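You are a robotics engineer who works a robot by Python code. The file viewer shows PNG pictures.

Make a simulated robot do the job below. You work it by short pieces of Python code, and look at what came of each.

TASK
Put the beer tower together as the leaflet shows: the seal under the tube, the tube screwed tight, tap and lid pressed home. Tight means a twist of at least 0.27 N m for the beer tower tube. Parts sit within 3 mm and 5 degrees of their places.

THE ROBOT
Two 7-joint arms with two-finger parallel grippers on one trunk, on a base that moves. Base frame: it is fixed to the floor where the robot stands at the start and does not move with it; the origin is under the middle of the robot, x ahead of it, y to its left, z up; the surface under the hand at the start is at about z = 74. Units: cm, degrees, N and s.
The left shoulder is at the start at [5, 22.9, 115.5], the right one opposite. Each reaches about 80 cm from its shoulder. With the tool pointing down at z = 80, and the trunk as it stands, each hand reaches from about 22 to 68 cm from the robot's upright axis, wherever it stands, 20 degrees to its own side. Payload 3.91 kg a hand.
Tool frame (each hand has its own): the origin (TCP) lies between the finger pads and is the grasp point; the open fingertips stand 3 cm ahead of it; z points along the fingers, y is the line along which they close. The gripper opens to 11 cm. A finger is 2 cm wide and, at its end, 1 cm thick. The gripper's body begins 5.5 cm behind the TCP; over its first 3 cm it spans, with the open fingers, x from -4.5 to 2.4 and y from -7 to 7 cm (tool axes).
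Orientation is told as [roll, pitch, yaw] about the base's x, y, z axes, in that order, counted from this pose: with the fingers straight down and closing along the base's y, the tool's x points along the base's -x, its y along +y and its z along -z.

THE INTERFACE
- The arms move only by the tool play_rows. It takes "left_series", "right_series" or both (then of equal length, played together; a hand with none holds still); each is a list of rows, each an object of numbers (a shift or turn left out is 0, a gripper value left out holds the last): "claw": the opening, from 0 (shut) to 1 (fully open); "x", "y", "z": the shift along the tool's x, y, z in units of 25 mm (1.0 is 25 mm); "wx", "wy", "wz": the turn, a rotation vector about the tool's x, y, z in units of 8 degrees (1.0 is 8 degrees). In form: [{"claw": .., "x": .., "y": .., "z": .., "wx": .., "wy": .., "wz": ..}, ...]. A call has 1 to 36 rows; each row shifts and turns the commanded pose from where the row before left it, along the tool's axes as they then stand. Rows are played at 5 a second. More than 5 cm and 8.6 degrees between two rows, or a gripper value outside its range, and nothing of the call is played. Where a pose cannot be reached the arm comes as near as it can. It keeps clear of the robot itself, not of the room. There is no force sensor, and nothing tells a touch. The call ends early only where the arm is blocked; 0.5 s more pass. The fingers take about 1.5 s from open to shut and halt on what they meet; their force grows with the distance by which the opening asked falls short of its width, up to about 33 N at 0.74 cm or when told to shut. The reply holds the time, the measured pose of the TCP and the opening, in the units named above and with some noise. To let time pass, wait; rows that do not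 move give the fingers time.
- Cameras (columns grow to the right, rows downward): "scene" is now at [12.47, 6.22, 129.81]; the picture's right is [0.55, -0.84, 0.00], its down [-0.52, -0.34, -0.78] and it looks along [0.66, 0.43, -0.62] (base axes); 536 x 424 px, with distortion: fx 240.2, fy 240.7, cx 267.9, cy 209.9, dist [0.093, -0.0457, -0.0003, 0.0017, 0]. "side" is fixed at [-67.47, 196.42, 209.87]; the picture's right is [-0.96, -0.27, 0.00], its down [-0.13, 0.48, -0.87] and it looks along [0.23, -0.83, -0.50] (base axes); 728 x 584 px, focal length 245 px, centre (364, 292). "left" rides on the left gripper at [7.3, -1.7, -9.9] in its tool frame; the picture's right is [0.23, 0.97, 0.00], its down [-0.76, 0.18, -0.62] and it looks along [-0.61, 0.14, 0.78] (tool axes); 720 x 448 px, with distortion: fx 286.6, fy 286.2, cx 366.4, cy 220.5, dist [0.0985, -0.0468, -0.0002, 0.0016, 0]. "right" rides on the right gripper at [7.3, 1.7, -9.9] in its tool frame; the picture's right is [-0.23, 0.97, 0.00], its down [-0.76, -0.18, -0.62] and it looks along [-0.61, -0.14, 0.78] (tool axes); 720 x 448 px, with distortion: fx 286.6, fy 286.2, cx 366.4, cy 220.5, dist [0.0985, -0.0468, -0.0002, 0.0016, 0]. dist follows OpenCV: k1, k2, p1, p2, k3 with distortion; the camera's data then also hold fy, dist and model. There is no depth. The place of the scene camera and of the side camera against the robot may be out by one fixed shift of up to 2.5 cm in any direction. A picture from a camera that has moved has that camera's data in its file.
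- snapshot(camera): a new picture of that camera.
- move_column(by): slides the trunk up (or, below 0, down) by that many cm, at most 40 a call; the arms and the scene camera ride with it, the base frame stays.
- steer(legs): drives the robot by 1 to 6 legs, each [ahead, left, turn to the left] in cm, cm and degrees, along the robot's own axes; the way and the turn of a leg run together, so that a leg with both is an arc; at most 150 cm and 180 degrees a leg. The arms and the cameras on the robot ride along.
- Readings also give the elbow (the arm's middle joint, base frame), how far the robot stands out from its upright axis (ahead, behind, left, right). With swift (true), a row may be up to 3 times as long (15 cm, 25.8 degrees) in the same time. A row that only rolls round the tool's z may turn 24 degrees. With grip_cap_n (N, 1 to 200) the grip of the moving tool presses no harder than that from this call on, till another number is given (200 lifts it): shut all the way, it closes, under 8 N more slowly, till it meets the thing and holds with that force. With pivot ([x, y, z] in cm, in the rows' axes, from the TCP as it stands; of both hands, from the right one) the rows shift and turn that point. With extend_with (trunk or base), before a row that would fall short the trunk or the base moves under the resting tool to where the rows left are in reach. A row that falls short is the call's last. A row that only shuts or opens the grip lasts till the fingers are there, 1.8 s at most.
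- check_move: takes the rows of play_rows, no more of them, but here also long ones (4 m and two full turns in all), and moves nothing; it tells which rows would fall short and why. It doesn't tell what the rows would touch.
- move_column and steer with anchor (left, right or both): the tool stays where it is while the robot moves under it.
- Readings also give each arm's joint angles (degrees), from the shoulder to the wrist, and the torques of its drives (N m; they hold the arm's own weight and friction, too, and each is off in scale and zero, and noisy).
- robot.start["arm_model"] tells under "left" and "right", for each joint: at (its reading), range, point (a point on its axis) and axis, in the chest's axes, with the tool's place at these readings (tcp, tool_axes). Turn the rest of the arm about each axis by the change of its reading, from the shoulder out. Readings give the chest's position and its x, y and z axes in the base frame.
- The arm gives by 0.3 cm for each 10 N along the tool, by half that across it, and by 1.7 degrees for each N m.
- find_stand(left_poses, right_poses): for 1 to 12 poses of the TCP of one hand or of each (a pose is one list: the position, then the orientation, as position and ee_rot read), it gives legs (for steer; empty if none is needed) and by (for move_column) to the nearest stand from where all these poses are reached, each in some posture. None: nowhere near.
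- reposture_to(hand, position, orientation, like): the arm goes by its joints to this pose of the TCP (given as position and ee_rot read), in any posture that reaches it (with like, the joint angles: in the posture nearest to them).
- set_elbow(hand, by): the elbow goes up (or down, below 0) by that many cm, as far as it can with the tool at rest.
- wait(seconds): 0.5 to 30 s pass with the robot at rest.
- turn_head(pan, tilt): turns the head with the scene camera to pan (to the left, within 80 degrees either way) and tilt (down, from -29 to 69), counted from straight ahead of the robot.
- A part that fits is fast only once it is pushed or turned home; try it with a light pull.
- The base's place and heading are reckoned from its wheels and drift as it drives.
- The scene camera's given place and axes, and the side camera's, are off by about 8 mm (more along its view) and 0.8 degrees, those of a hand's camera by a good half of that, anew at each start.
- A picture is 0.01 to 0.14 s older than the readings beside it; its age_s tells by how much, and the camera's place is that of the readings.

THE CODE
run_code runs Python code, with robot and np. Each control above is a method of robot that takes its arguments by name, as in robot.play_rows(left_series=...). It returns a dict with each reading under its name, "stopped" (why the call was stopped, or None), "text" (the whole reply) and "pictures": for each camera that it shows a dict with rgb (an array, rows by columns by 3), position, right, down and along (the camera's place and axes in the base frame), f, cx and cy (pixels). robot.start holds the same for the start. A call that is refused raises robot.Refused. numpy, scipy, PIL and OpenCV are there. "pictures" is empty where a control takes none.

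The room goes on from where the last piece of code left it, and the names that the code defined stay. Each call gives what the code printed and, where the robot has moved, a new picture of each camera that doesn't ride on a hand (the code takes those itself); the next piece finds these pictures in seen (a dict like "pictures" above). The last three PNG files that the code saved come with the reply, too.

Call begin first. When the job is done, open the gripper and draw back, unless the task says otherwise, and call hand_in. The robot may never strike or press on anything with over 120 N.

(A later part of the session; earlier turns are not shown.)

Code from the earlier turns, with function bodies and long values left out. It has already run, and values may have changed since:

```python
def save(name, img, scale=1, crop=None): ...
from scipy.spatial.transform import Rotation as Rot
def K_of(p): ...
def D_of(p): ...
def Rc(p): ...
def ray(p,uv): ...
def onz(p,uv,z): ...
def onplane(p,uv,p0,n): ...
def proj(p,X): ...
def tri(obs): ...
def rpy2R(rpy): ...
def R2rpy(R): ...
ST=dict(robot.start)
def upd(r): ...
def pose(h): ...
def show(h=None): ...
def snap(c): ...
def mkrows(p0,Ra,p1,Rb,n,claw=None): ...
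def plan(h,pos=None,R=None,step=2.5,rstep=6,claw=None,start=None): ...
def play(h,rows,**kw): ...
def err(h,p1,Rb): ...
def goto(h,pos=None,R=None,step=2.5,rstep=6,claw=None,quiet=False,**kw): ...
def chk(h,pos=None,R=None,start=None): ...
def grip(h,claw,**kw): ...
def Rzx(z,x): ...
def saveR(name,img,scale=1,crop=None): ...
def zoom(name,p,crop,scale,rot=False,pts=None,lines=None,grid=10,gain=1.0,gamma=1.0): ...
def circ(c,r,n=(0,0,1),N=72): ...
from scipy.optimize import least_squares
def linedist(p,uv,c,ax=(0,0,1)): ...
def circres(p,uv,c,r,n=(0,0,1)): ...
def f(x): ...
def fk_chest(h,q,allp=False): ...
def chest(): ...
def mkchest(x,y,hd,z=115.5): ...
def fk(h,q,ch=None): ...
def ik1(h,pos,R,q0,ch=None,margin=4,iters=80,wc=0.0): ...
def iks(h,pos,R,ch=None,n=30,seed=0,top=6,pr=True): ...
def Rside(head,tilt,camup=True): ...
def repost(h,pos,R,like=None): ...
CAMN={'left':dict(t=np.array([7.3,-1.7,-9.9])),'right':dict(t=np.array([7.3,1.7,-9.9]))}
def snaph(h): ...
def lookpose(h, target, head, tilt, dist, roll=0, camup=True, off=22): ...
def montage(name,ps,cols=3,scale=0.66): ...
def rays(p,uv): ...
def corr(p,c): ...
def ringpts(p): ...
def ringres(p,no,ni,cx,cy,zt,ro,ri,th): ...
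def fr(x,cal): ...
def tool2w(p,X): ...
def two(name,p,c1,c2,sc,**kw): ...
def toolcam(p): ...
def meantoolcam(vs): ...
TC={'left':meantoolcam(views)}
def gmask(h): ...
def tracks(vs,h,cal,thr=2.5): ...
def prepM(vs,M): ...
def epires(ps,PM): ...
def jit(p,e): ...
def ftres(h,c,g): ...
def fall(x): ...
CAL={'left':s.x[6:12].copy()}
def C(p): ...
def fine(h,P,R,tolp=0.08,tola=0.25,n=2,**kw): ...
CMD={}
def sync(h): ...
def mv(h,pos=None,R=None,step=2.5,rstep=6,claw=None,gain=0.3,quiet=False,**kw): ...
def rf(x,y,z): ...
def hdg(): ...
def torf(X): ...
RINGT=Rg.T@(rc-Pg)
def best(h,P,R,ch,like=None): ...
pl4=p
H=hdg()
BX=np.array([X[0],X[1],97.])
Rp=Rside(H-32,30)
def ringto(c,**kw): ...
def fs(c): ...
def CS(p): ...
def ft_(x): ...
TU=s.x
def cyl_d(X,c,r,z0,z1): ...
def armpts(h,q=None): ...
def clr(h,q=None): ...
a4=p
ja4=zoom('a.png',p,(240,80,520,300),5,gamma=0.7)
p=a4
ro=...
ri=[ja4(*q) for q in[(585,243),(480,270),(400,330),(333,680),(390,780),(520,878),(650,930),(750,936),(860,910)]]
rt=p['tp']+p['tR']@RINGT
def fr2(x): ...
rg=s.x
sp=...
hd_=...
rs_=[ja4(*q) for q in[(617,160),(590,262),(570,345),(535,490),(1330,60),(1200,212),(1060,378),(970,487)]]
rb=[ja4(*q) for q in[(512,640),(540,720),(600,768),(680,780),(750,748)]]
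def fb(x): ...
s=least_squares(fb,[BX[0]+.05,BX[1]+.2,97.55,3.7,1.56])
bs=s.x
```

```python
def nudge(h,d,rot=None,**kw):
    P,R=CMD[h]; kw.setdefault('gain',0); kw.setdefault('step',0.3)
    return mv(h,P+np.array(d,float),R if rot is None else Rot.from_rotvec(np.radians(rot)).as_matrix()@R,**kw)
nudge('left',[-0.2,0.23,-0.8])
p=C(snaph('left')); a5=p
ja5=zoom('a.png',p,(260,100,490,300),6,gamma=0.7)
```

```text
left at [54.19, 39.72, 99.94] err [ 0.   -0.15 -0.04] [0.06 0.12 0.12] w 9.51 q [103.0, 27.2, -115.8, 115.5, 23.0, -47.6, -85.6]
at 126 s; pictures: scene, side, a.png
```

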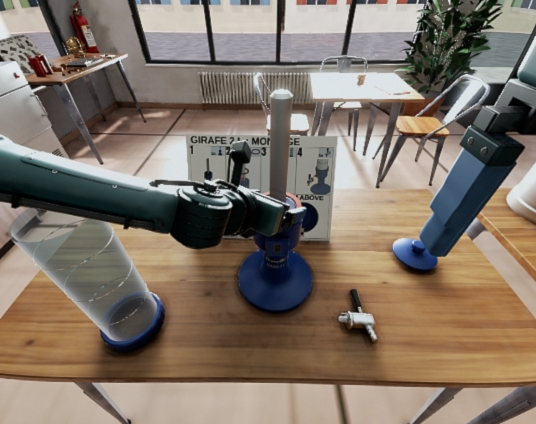

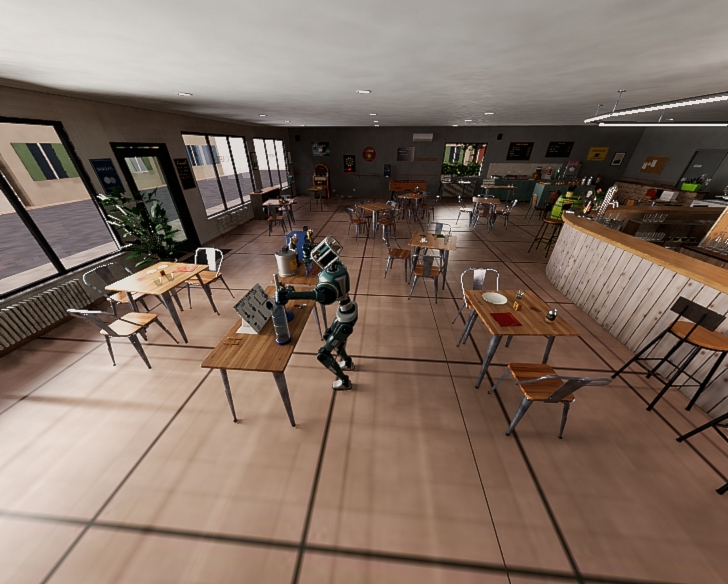

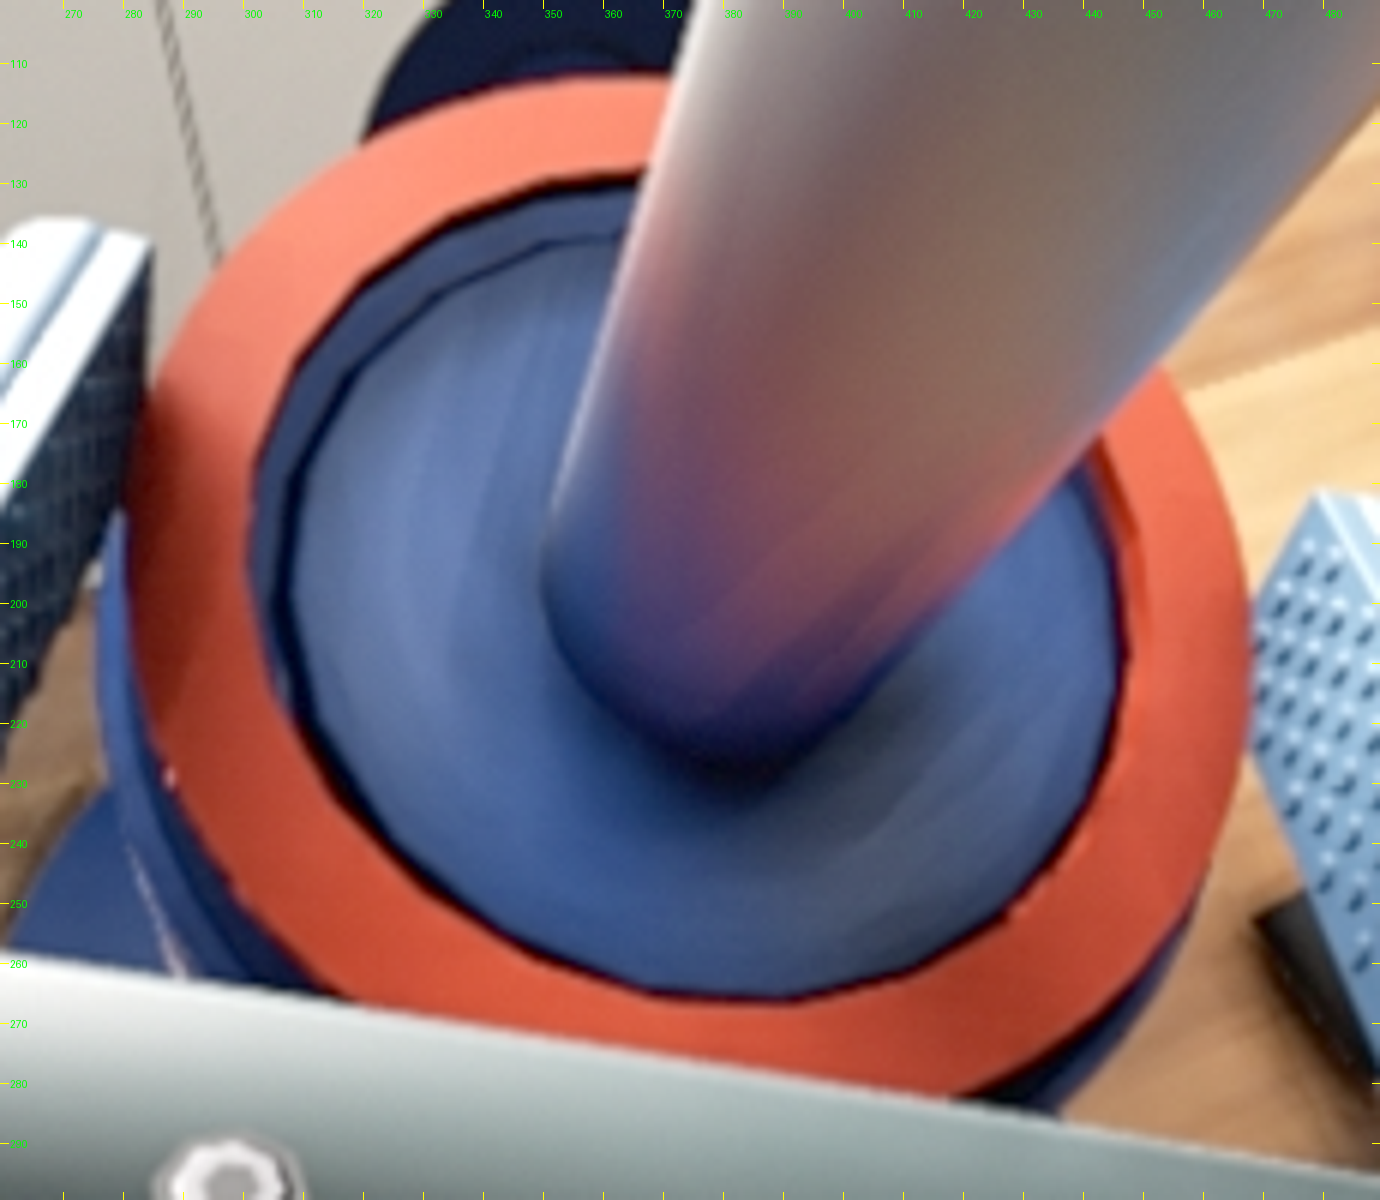

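```python
rgc=Rc(a4).T@(rg[:3]-a4['position'])
p=a5; rg5=p['position']+Rc(p)@rgc
rs_=[ja5(*q) for q in[(667,100),(640,185),(620,260),(570,445),(1350,140),(1200,310),(1160,365),(1090,440)]]
sp=[ja5(*q) for q in[(610,233),(545,241),(440,290),(355,365),(295,460),(272,590)]]
rb=[ja5(*q) for q in[(542,600),(570,680),(640,750),(720,778),(800,755)]]
def fb(x): 
    return [circres(p,uv,[x[0],x[1],x[2]-0.15],3.73) for uv in sp]+[(abs(linedist(p,uv,[x[0],x[1],0]))-1.61)*20 for uv in rs_]+[0.5*circres(p,uv,[x[0],x[1],x[2]],1.61) for uv in rb]
s=least_squares(fb,bs[:3]); print('base',s.x,s.fun); print('offset',s.x-rg5)
```

```text
base [55.95 39.02 97.54] [ 0.02  0.6   0.05  0.25  0.34  0.26 -0.22  0.02 -0.2  -0.84 -0.3  -0.55  0.06 -0.4   0.65  0.16  0.64  1.15  0.18]
offset [-0.11 -0.12 -0.54]
at 126 s; pictures: none, as the robot has not moved
```

```python
nudge('left',[-0.09,-0.1,0])
nudge('left',[0,0,-0.65],step=0.15)
p=C(snaph('left')); a6=p; print(ST['left_joint torques'])
ja6=zoom('a.png',p,(260,100,490,300),5,gamma=0.7)
```

```text
left at [54.04, 39.59, 99.83] err [ 0.06 -0.12  0.07] [0.06 0.12 0.12] w 9.51 q [102.9, 27.0, -115.7, 115.6, 23.0, -47.9, -85.5]
left at [54.14, 39.56, 99.28] err [-0.04 -0.09 -0.03] [0.05 0.23 0.13] w 9.51 q [102.0, 26.9, -115.8, 115.5, 21.7, -48.1, -85.1]
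[9.75, -0.3, 7.43, 0.02, -0.59, -0.09, -0.04]
at 128 s; pictures: scene, side, a.png
```

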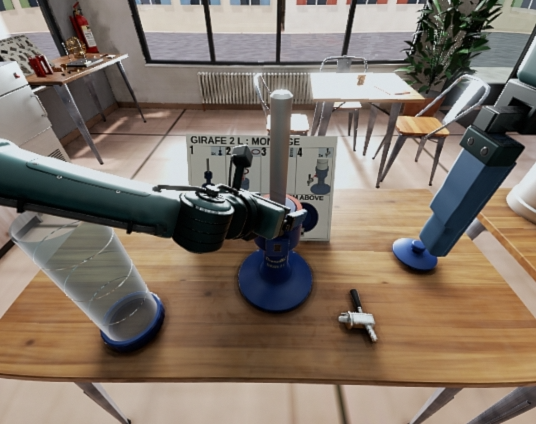

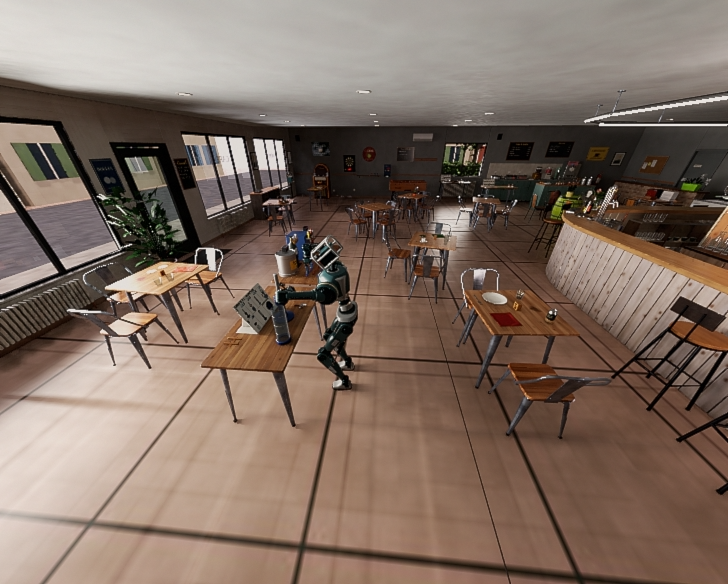

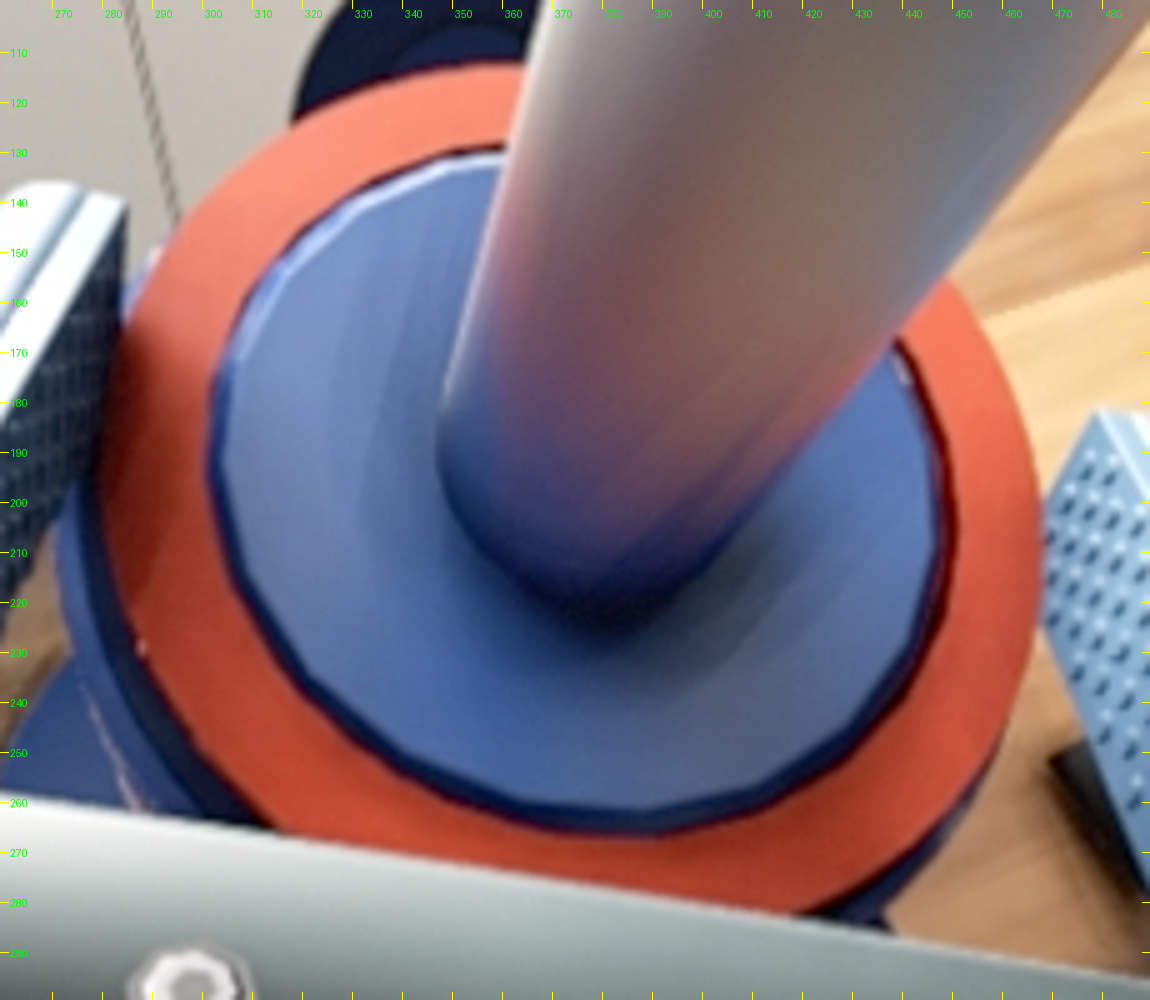

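```python
grip('left',1.0)
upd(robot.wait(seconds=0.5))
p=C(snaph('left')); a7=p
zoom('a.png',p,(260,100,490,300),4,gamma=0.7)
fwp=np.array([Rp[0,2],Rp[1,2],0]); fwp/=np.linalg.norm(fwp)
nudge('left',[0,0,3],step=0.8)
nudge('left',-9*fwp+[0,0,3],step=1.5); print(clr('left'))
p=C(snaph('left')); a8=p
ja8=zoom('b.png',p,(270,20,480,200),6,gamma=0.7)
```

```text
left grip 11.0
left at [54.05, 39.4, 102.09] err [0.05 0.07 0.16] [0.05 0.23 0.13] w 11.0 q [107.4, 27.0, -116.0, 116.5, 27.1, -47.2, -85.9]
left at [45.44, 42.54, 105.43] err [ 0.16 -0.14 -0.18] [0.05 0.23 0.13] w 11.0 q [114.4, 39.0, -115.9, 136.3, 29.2, -54.3, -85.5]
9.5
at 132 s; pictures: scene, side, a.png, b.png
```

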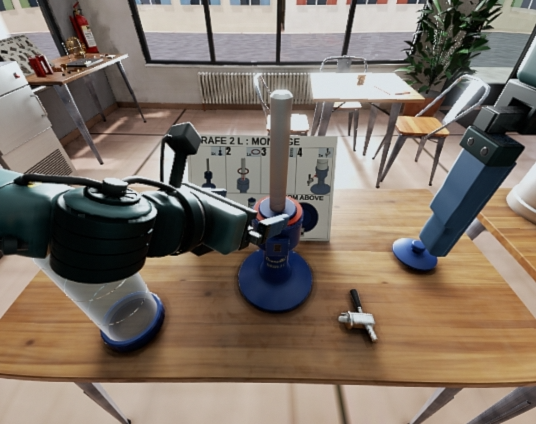

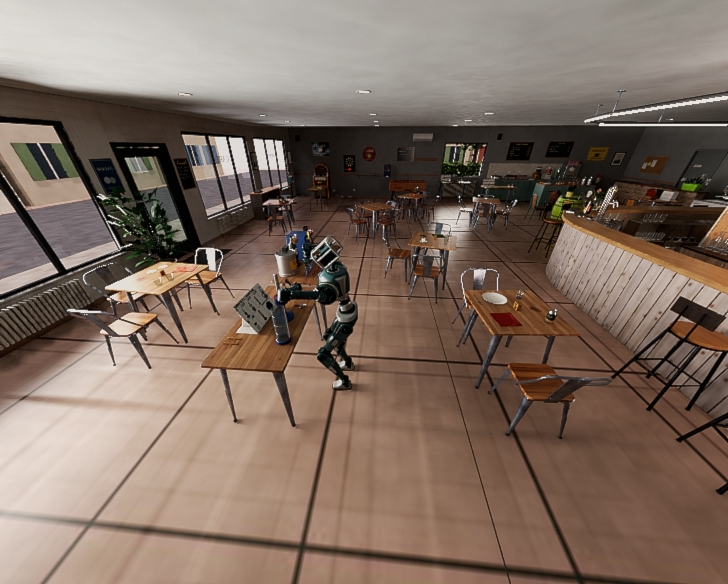

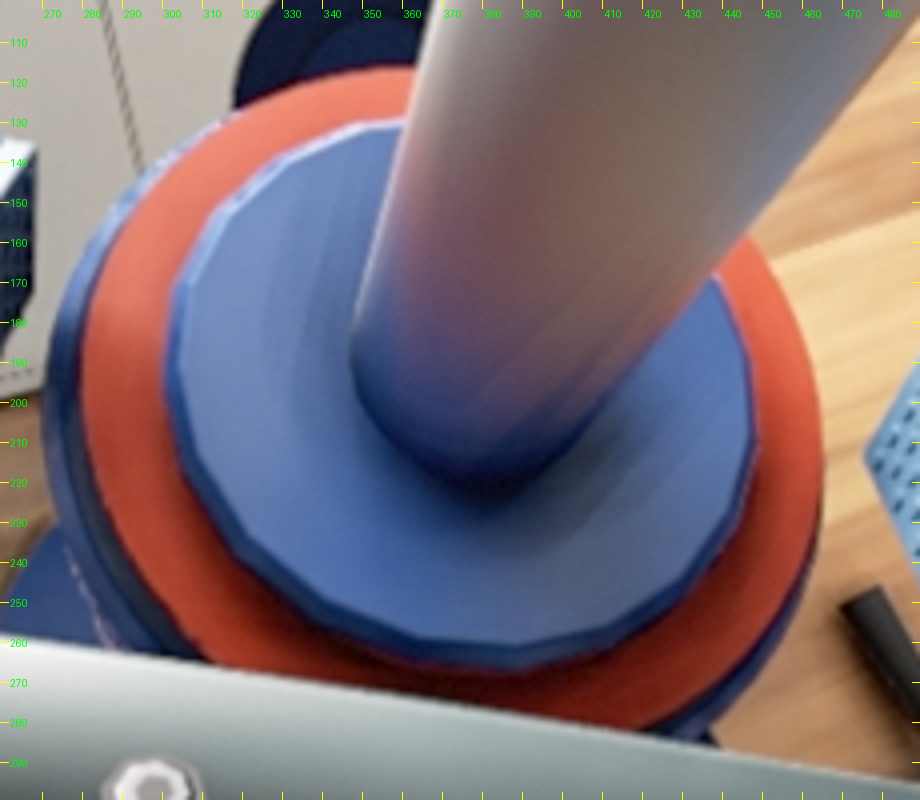

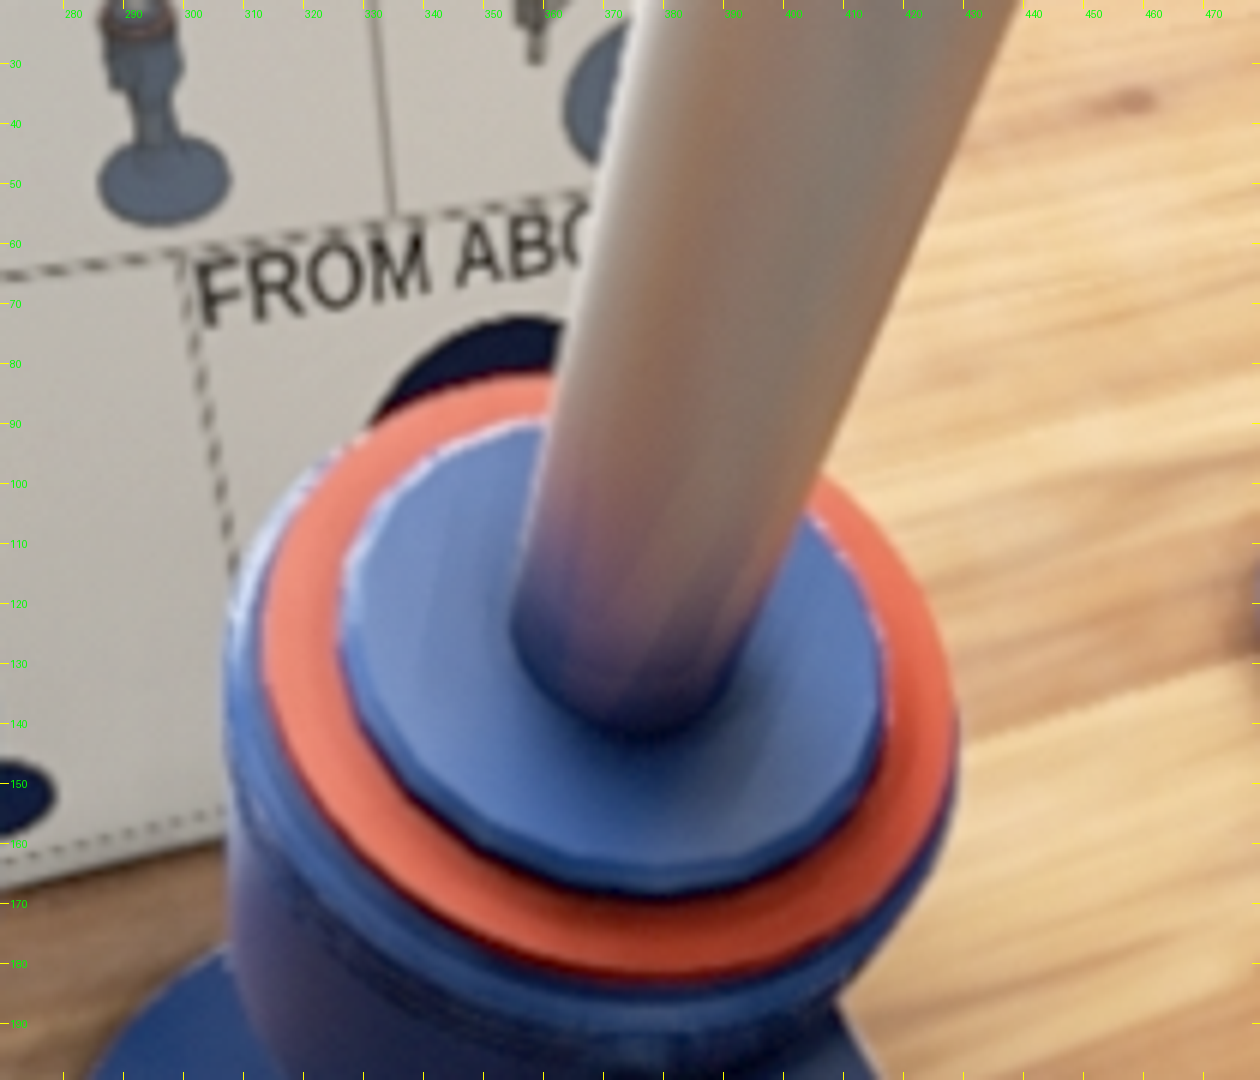

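```python
BX[:2]=[56.0,38.9]
r=upd(robot.move_column(by=11)); sync('left'); sync('right'); show()
mv('left',rf(36,22,122),Rside(H-30,20)); print(clr('left'))
p=CS(snap('scene')); ps6=p; save('s.png',p['rgb'],2)
LID=onz(pl4,(507,182),78.9); TAP=onz(pl4,(467,277),76.5); print(LID,torf(LID),TAP,torf(TAP))
q=ST['right_joint angles']; cand=[]
for tg,hd,tl,ds,ro in [(LID,0,88,26,0),(LID,-20,60,27,0),(LID,30,60,27,0),(LID,30,75,27,30),(LID,-40,80,28,0),(LID,0,50,30,-30),(TAP,-30,89,28,0),(TAP,20,80,30,0),(TAP,-10,70,30,25)]:
    P,R=lookpose('right',tg,H+hd,tl,ds,ro,camup=False); q,ok=ik1('right',P,R,q); print(torf(P),ok,np.round(q),round(np.linalg.norm((P-BX)[:2]),1),torf(P+R@CAMN['right']['t'])); cand.append((P,R,q))
```

```text
left [45.78, 42.51, 116.17] [0.0, 60.2, 160.8] w 11.0 q [114.5, 38.7, -116.1, 136.2, 29.2, -54.3, -85.3] el [22.74, 75.29, 136.03]
right [35.52, 17.79, 128.89] [-0.2, -0.2, 12.9] w 11.01 q [120.3, 50.7, -75.1, 124.7, -50.8, 108.2, -96.8] el [36.77, -10.34, 137.49]
t 133.5 base [4.27, 28.74, 13.0] chest [4.13, 28.97, 126.27] stopped None
large error; resync [-8.42 11.79  4.13] [-2.52 -7.17  1.81]
left at [42.69, 46.71, 117.87] err [-8.42 11.79  4.13] [-2.52 -7.17  1.81] w 11.0 q [118.6, 51.5, -118.4, 143.8, 28.3, -51.9, -89.6]
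14.8
[71.26  3.77 78.9 ] [ 59.76 -39.62  78.9 ] [48.49 18.4  76.5 ] [ 40.86 -20.26  76.5 ]
[ 56.86 -38.99  92.92] True [  76.   45.  -94.   57.  -91.   71. -167.] 37.3 [ 49.22 -37.29 102.56]
[ 50.68 -35.55  90.53] True [  70.   61. -100.   99. -138.   55. -100.] 33.7 [ 40.67 -30.1   95.46]
[ 50.8  -43.96  90.53] False [  99.   65. -143.   91. -103.   14. -168.] 42.0 [ 40.19 -48.12  95.46]
[ 53.67 -40.81  92.89] True [  87.   58. -115.   74.  -78.   49. -168.] 38.9 [ 44.31 -40.3  101.04]
[ 55.78 -35.23  94.07] True [  93.   44. -122.   74.  -89.   58. -108.] 33.4 [ 50.04 -28.2  102.55]
[ 45.35 -40.71  90.05] True [  78.   77. -120.  106. -160.   28. -131.] 39.5 [ 33.49 -42.89  93.03]
[ 38.3  -17.84  92.4 ] True [  78.   46. -105.  114. -109.   73.  -78.] 21.5 [ 32.67 -12.63 102.17]
[ 34.01 -21.69  93.36] True [  82.   61. -113.  130. -122.   64. -123.] 27.2 [ 25.06 -23.14 101.84]
[ 32.42 -16.19  92.17] True [  67.   47. -106.  134. -144.   84.  -50.] 24.8 [ 24.43 -10.08  99.45]
at 135 s; pictures: scene, side, s.png
```

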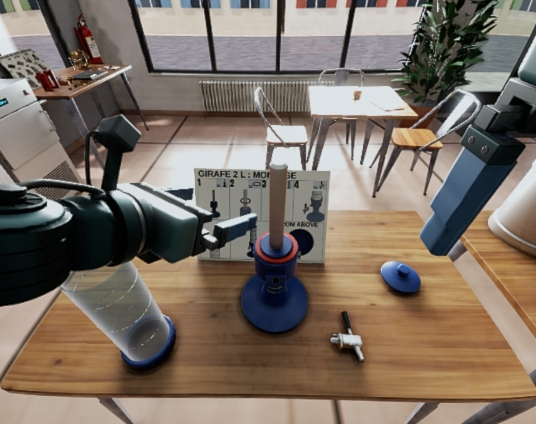

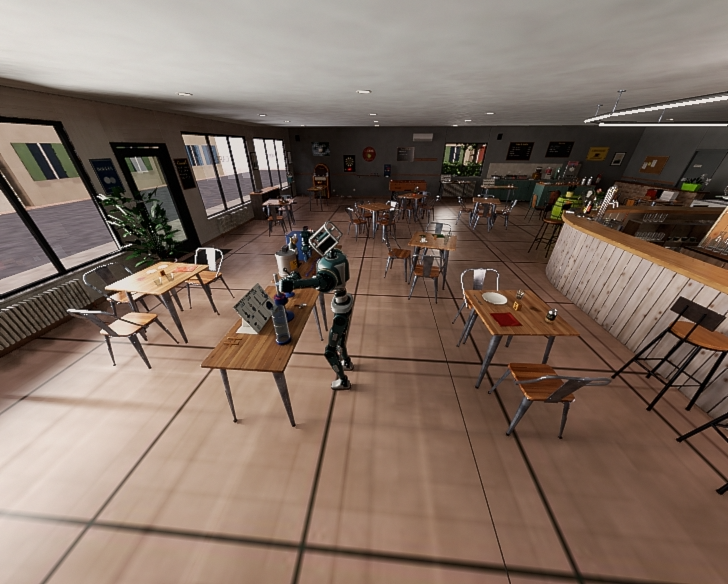

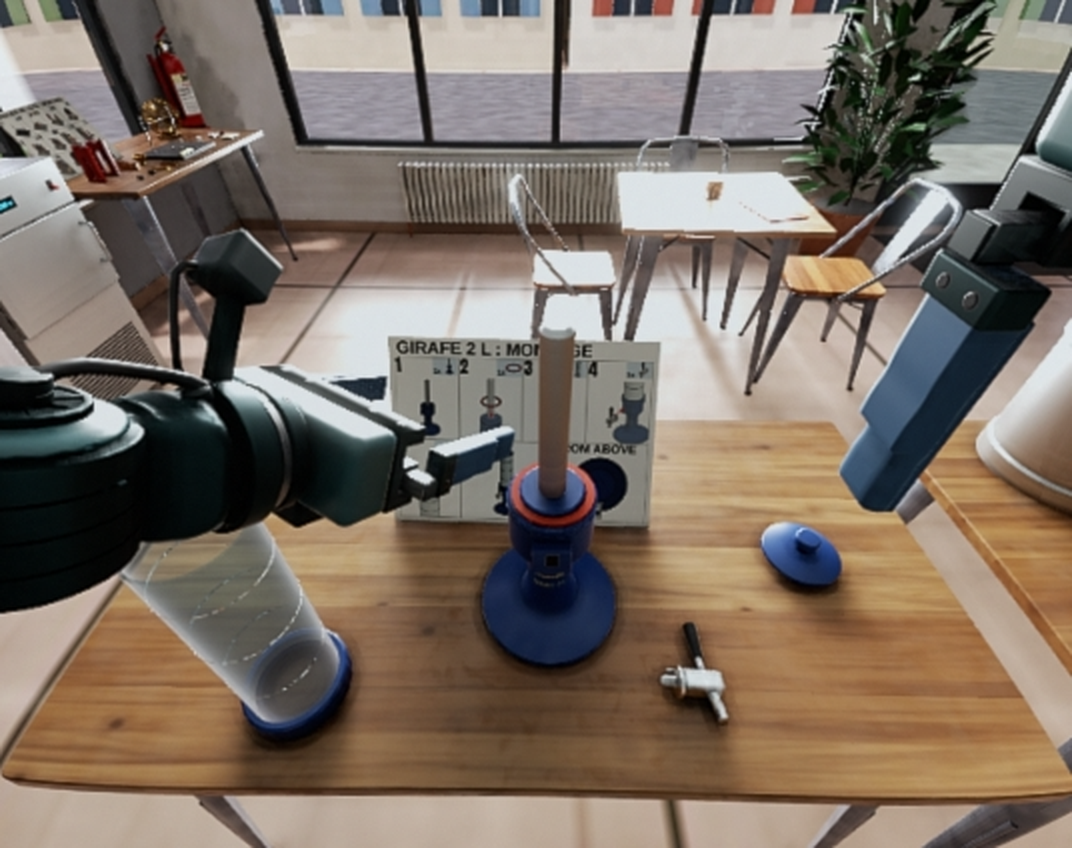

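```python
def okmove(h,pos=None,R=None):
    p0,Ra=CMD[h]; rows,p1,Rb=plan(h,pos,R,2.5,6,start=CMD[h])
    if len(rows)>36: rows=mkrows(p0,Ra,p1,Rb,36)
    t=robot.check_move(**{h+'_series':rows})['text']
    ok=t.startswith('every row')
    if not ok: print('CHECK:',t)
    return ok
def smv(h,pos=None,R=None,**kw):
    if okmove(h,pos,R): mv(h,pos,R,**kw); return True
    return False
rviews=[]
for i in (0,3,4,1,5,7,8,6):
    P,R,q=cand[i]
    if smv('right',P,R):
        upd(robot.wait(seconds=0.5)); rviews.append(snaph('right'))
montage('m.png',rviews)
```

```text
right at [68.38, 3.62, 93.06] err [-0.08  0.12 -0.14] [ 0.1   0.02 -0.02] w 11.01 q [76.2, 45.1, -93.9, 57.4, -91.4, 71.4, -167.2]
right at [65.62, 1.29, 92.97] err [-0.02 -0.05 -0.08] [-0.    0.15  0.02] w 11.01 q [71.7, 60.1, -90.6, 74.7, -90.3, 57.1, -166.4]
right at [66.38, 7.25, 94.2] err [ 0.02 -0.09 -0.13] [-0.18  0.09  0.35] w 11.01 q [76.7, 47.6, -94.8, 73.8, -104.4, 69.8, -109.3]
right at [61.29, 5.68, 90.5] err [0.21 0.02 0.03] [-0.37 -0.16 -0.02] w 11.01 q [70.4, 60.8, -101.4, 99.0, -138.3, 53.8, -99.6]
right at [57.47, -0.58, 90.01] err [-0.    0.05  0.04] [-0.17  0.07 -0.25] w 11.01 q [68.8, 77.6, -109.6, 105.9, -159.7, 28.3, -134.0]
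right at [42.19, 15.49, 93.33] err [-0.04 -0.03  0.03] [0.22 0.38 0.05] w 11.01 q [78.1, 61.1, -109.4, 129.6, -123.6, 65.8, -123.1]
right at [39.7, 20.61, 92.29] err [-0.34 -0.14 -0.12] [-0.42  0.12  0.15] w 11.01 q [63.1, 47.5, -102.0, 133.3, -145.4, 84.6, -51.5]
right at [45.39, 20.15, 92.32] err [0.07 0.03 0.08] [-0.03 -0.1  -0.02] w 11.01 q [71.7, 47.3, -97.3, 114.1, -111.3, 76.7, -79.9]
at 156 s; pictures: scene, side, m.png
```

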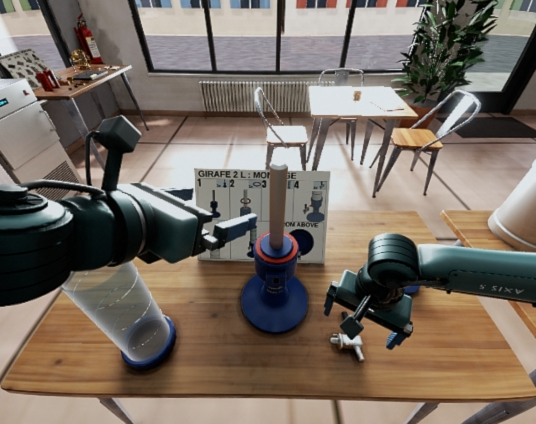

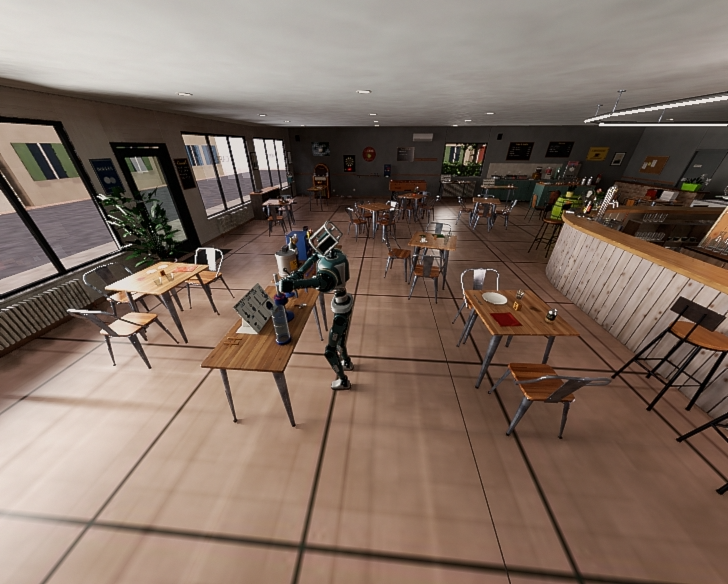

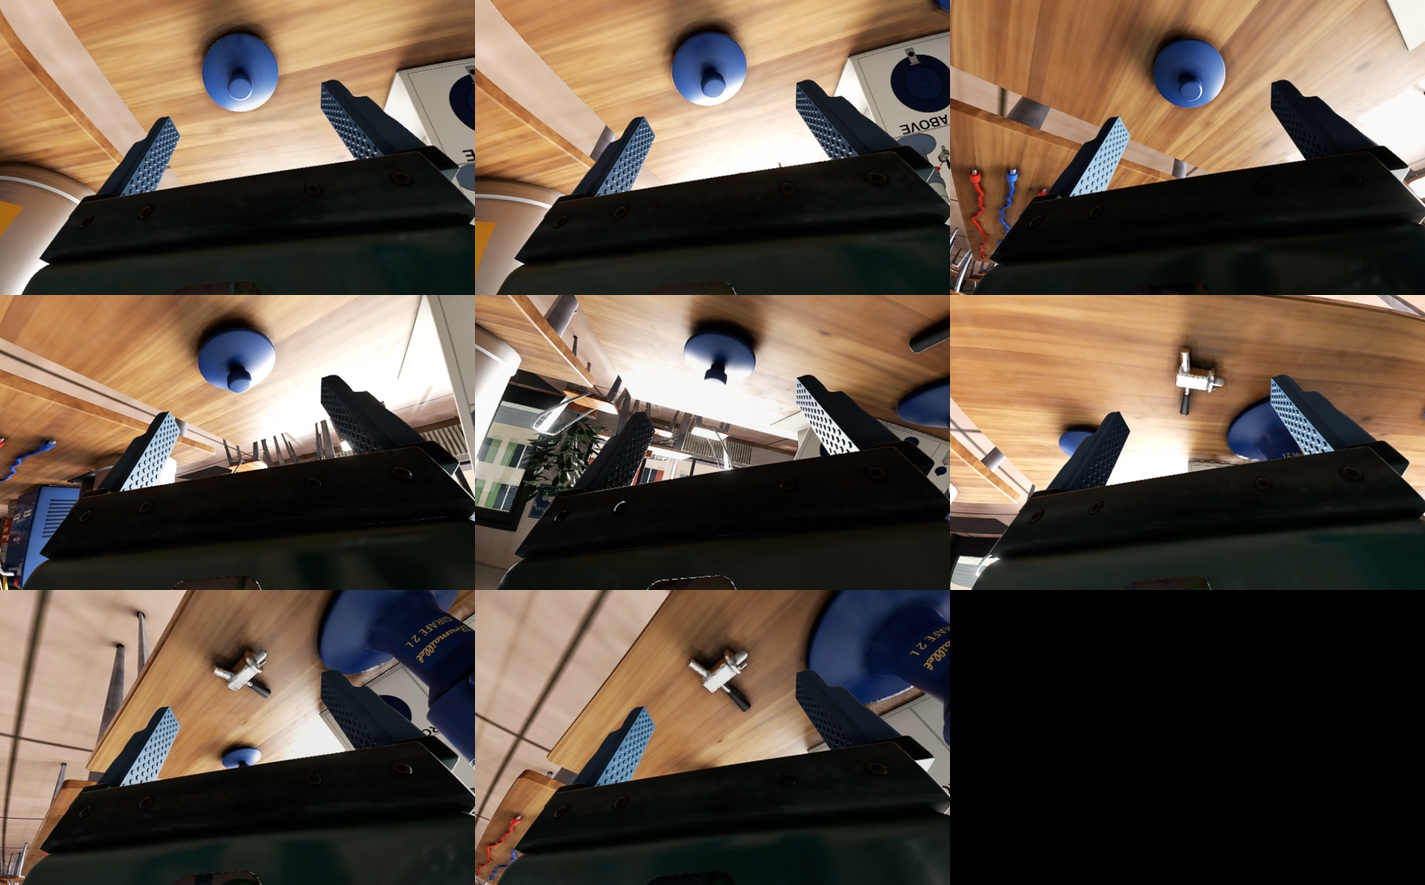

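```python
smv('right',rf(45,-36,108),Rside(H,80,False))
R=Rside(H+30,15); P=rf(48,-34,106)
q,ok=ik1('right',P,R,[45,50,-70,110,0,-40,-100]); print(q,ok)
repost('right',P,R,q); sync('right')
cand=[]
for hd,tl,ds,ro,tz in [(50,10,30,0,96),(30,15,30,0,95),(20,-12,26,0,96.5),(55,-15,24,0,96.5),(55,20,30,35,90),(45,15,32,-35,90),(45,35,38,0,88),(55,5,30,0,82)]:
    P,R=lookpose('right',[BX[0],BX[1],tz],H+hd,tl,ds,ro,camup=True); q,ok=ik1('right',P,R,q); print(torf(P),ok,np.round(q),round(np.linalg.norm((P-BX)[:2]),1),torf(fk('right',q)[2][5])); cand.append((P,R,q))
print(torf(ST['left_position']))
```

```text
right at [56.13, 4.05, 108.02] err [-0.04  0.01 -0.02] [-0.22 -0.36  0.23] w 11.01 q [87.6, 72.6, -86.6, 108.1, -95.8, 83.2, -144.0]
[-16.52  77.56  -4.69 112.58 -23.98   5.94 -87.46] True
right [58.57, 6.53, 105.89] [-0.1, 75.1, -136.6] w 11.01 q [-16.8, 77.5, -4.7, 112.5, -21.1, 6.3, -90.6] el [20.73, -21.74, 119.21]
t 162.1 base [4.26, 28.74, 13.0] chest [4.14, 29.03, 126.32] stopped None
[ 42.67 -15.58 102.93] True [ 13.  65. -44. 121. -35.   3. -92.] 16.9 [ 30.64 -29.92 106.23]
[ 39.22 -10.99 103.37] True [  26.   59.  -68.  137.  -27.  -45. -103.] 16.2 [ 23.33 -20.17 108.29]
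[39.53 -7.52 95.91] True [  6.  36. -65. 107. -97. -50. -62.] 14.3 [ 22.06 -13.88  91.96]
[ 46.08 -12.35  94.92] True [  37.   47.  -85.   85. -136.  -50.    7.] 12.3 [ 35.55 -27.39  90.01]
[ 46.16 -16.75  98.55] True [  70.   65. -108.  110. -130.  -11.   51.] 16.1 [ 35.92 -31.37 105.04]
[ 38.94 -13.43  99.4 ] True [  -4.   56.  -34.  127. -160.   11.  -14.] 17.9 [ 25.96 -26.41 104.32]
[ 42.15 -15.04 108.08] True [  21.   57.  -29.  134. -125.   54.   11.] 16.8 [ 31.15 -26.05 118.98]
[ 43.58 -16.85  87.43] True [  36.   54.  -89.   86. -140.  -38.   10.] 17.4 [ 32.72 -32.35  89.09]
[ 41.57   8.55 117.93]
at 162 s; pictures: scene, side
```

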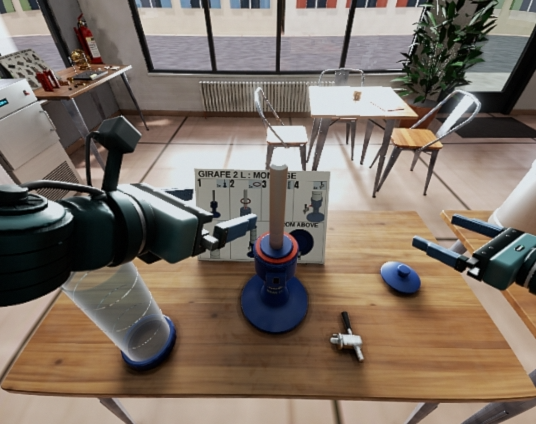

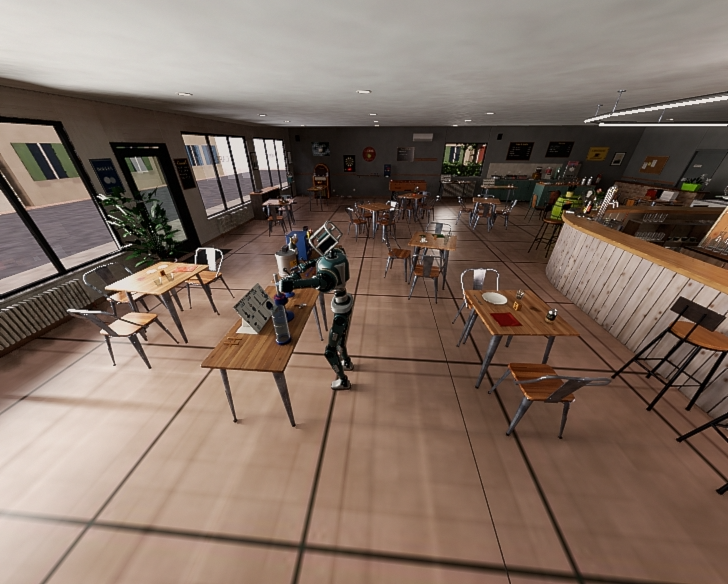

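```python
for i in (0,1,2,3,7,4,6,5):
    P,R,q=cand[i]
    if smv('right',P,R):
        upd(robot.wait(seconds=0.5)); rviews.append(snaph('right'))
montage('m.png',rviews[8:])
```

```text
right at [49.36, 23.69, 103.1] err [-0.14 -0.26 -0.17] [ 0.18 -0.09  0.18] w 11.01 q [14.7, 65.0, -46.3, 121.8, -33.9, 1.2, -93.1]
right at [44.97, 27.24, 103.42] err [-0.14 -0.1  -0.05] [-0.08  0.2   0.37] w 11.01 q [23.5, 57.4, -66.3, 137.4, -26.4, -44.9, -105.1]
right at [44.36, 30.8, 96.05] err [-0.01 -0.21 -0.14] [0.   0.   0.38] w 11.01 q [6.2, 35.0, -65.0, 107.0, -97.2, -50.2, -62.5]
right at [51.9, 27.41, 94.89] err [-0.08 -0.06  0.03] [-0.04 -0.1   0.37] w 11.01 q [37.1, 46.9, -85.8, 85.2, -134.3, -50.6, 5.6]
right at [50.37, 22.37, 87.39] err [0.02 0.03 0.04] [ 0.02  0.04 -0.12] w 11.01 q [38.2, 53.6, -92.3, 86.0, -137.3, -39.0, 8.7]
right at [52.91, 23.02, 98.65] err [-0.03  0.06 -0.1 ] [-0.05 -0.24  0.64] w 11.01 q [68.0, 65.7, -105.6, 109.9, -129.7, -9.7, 50.7]
right at [48.59, 23.93, 107.97] err [ 0.01 -0.09  0.11] [-0.    0.   -0.12] w 11.01 q [78.1, 71.6, -94.5, 134.5, -134.4, 31.7, 37.9]
right at [45.03, 24.77, 99.33] err [ 0.07 -0.08  0.07] [-0.01  0.18  0.38] w 11.01 q [-3.7, 56.2, -34.9, 127.4, -165.1, 11.2, -9.0]
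at 179 s; pictures: scene, side, m.png
```

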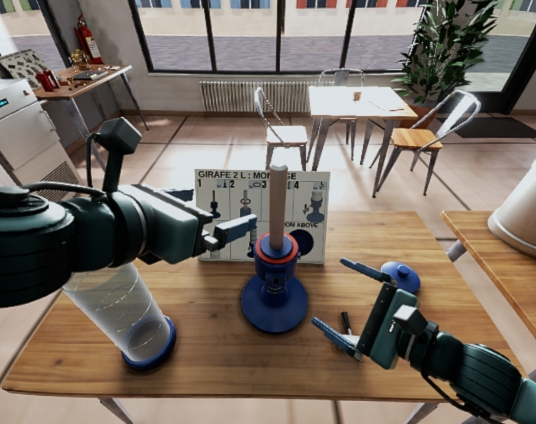

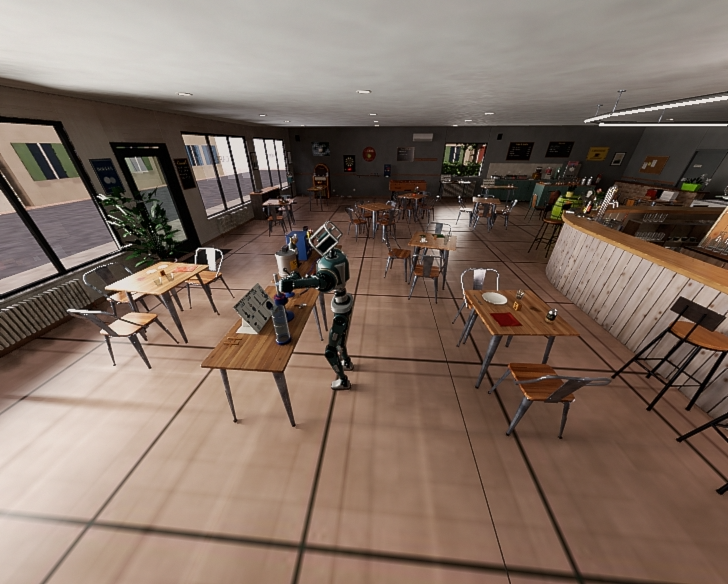

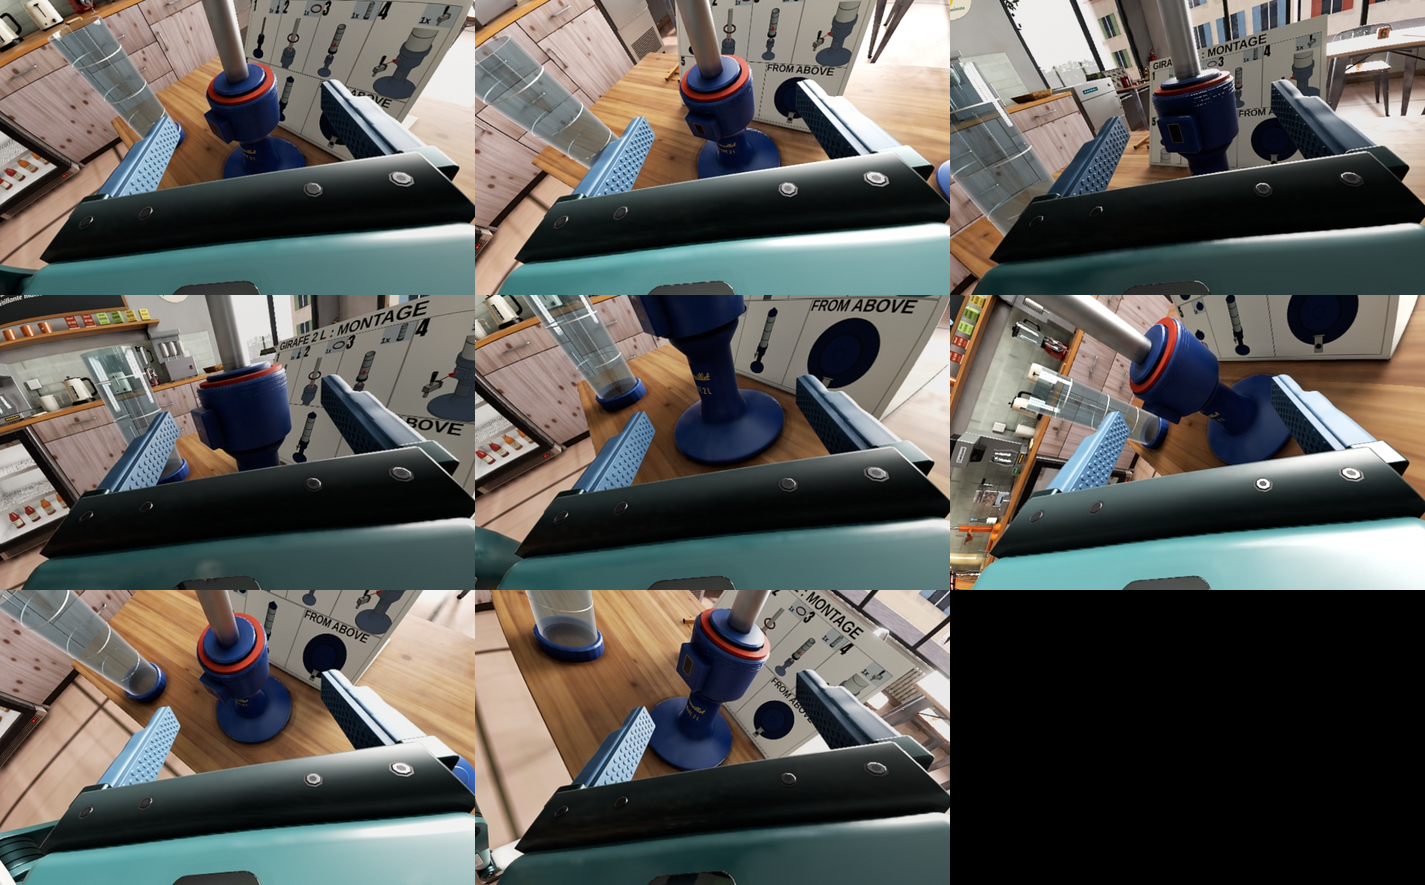

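```python
TC['right']=meantoolcam(rviews)
s=least_squares(lambda x:np.r_[ftres('right',x[:6],x[6:]),x[:3]/0.4,x[3:6]/0.4],np.zeros(9)); c0=s.x[:6]; print(s.x)
M=tracks(rviews,'right',c0,thr=3); print(len(M)); PMr=prepM(rviews,M)
PMr={k:(v[0][:80],v[1][:80]) for k,v in PMr.items() if len(v[0])>=4}
def fall2(x):
    c=x[:6]; g=x[6:9]; E=x[9:].reshape(-1,6)
    ps=[jit(corr(v,c),e) for v,e in zip(rviews,E)]
    return np.concatenate([epires(ps,PMr)/0.6,c[:3]/0.4,c[3:]/0.4,ftres('right',c,g),(E[:,:3]/0.06).ravel(),(E[:,3:]/0.12).ravel()])
s=least_squares(fall2,np.r_[c0,np.zeros(3+6*len(rviews))],loss='soft_l1',f_scale=1.5,max_nfev=25)
print(s.x[:9]); print(s.x[9:].reshape(-1,6).std(0)); print(ftres('right',s.x[:6],s.x[6:9]))
print('sd',np.sqrt(np.diag(np.linalg.inv(s.jac.T@s.jac)))[:9])
CAL['right']=s.x[:6].copy(); RV=[jit(corr(v,s.x[:6]),e) for v,e in zip(rviews,s.x[9:].reshape(-1,6))]
L=[circ([BX[0],BX[1],96.95],4.75),circ([BX[0],BX[1],96.55],5.2),circ([BX[0],BX[1],97.55],3.72)]
k10=zoom('a.png',RV[10],(290,70,450,220),7,gamma=0.6,lines=L)
k11=zoom('b.png',RV[11],(280,70,450,230),7,gamma=0.6,lines=L)
k12=zoom('c.png',RV[12],(240,0,480,270),4,gamma=0.6,lines=[circ([BX[0],BX[1],z],3.0) for z in(80,83,86)]+[circ([BX[0],BX[1],74.1],9.8)])
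```

```text
toolcam [ 7.32  1.72 -9.89] [0.08 0.09 0.04]
[-0.09  0.29  0.53 -0.06 -0.15 -0.05 -0.03  0.02 -0.  ]
1848
[ 0.01  0.28  0.38 -0.3  -0.51 -0.05 -0.03  0.07 -0.04]
[0.04 0.04 0.04 0.04 0.04 0.06]
[ 0.63  0.43 -0.87 -0.72 -0.31 -0.23  0.34  0.06 -0.52  1.34 -0.82]
sd [0.03 0.04 0.06 0.07 0.08 0.07 0.01 0.03 0.05]
at 179 s; pictures: a.png, b.png, c.png
```

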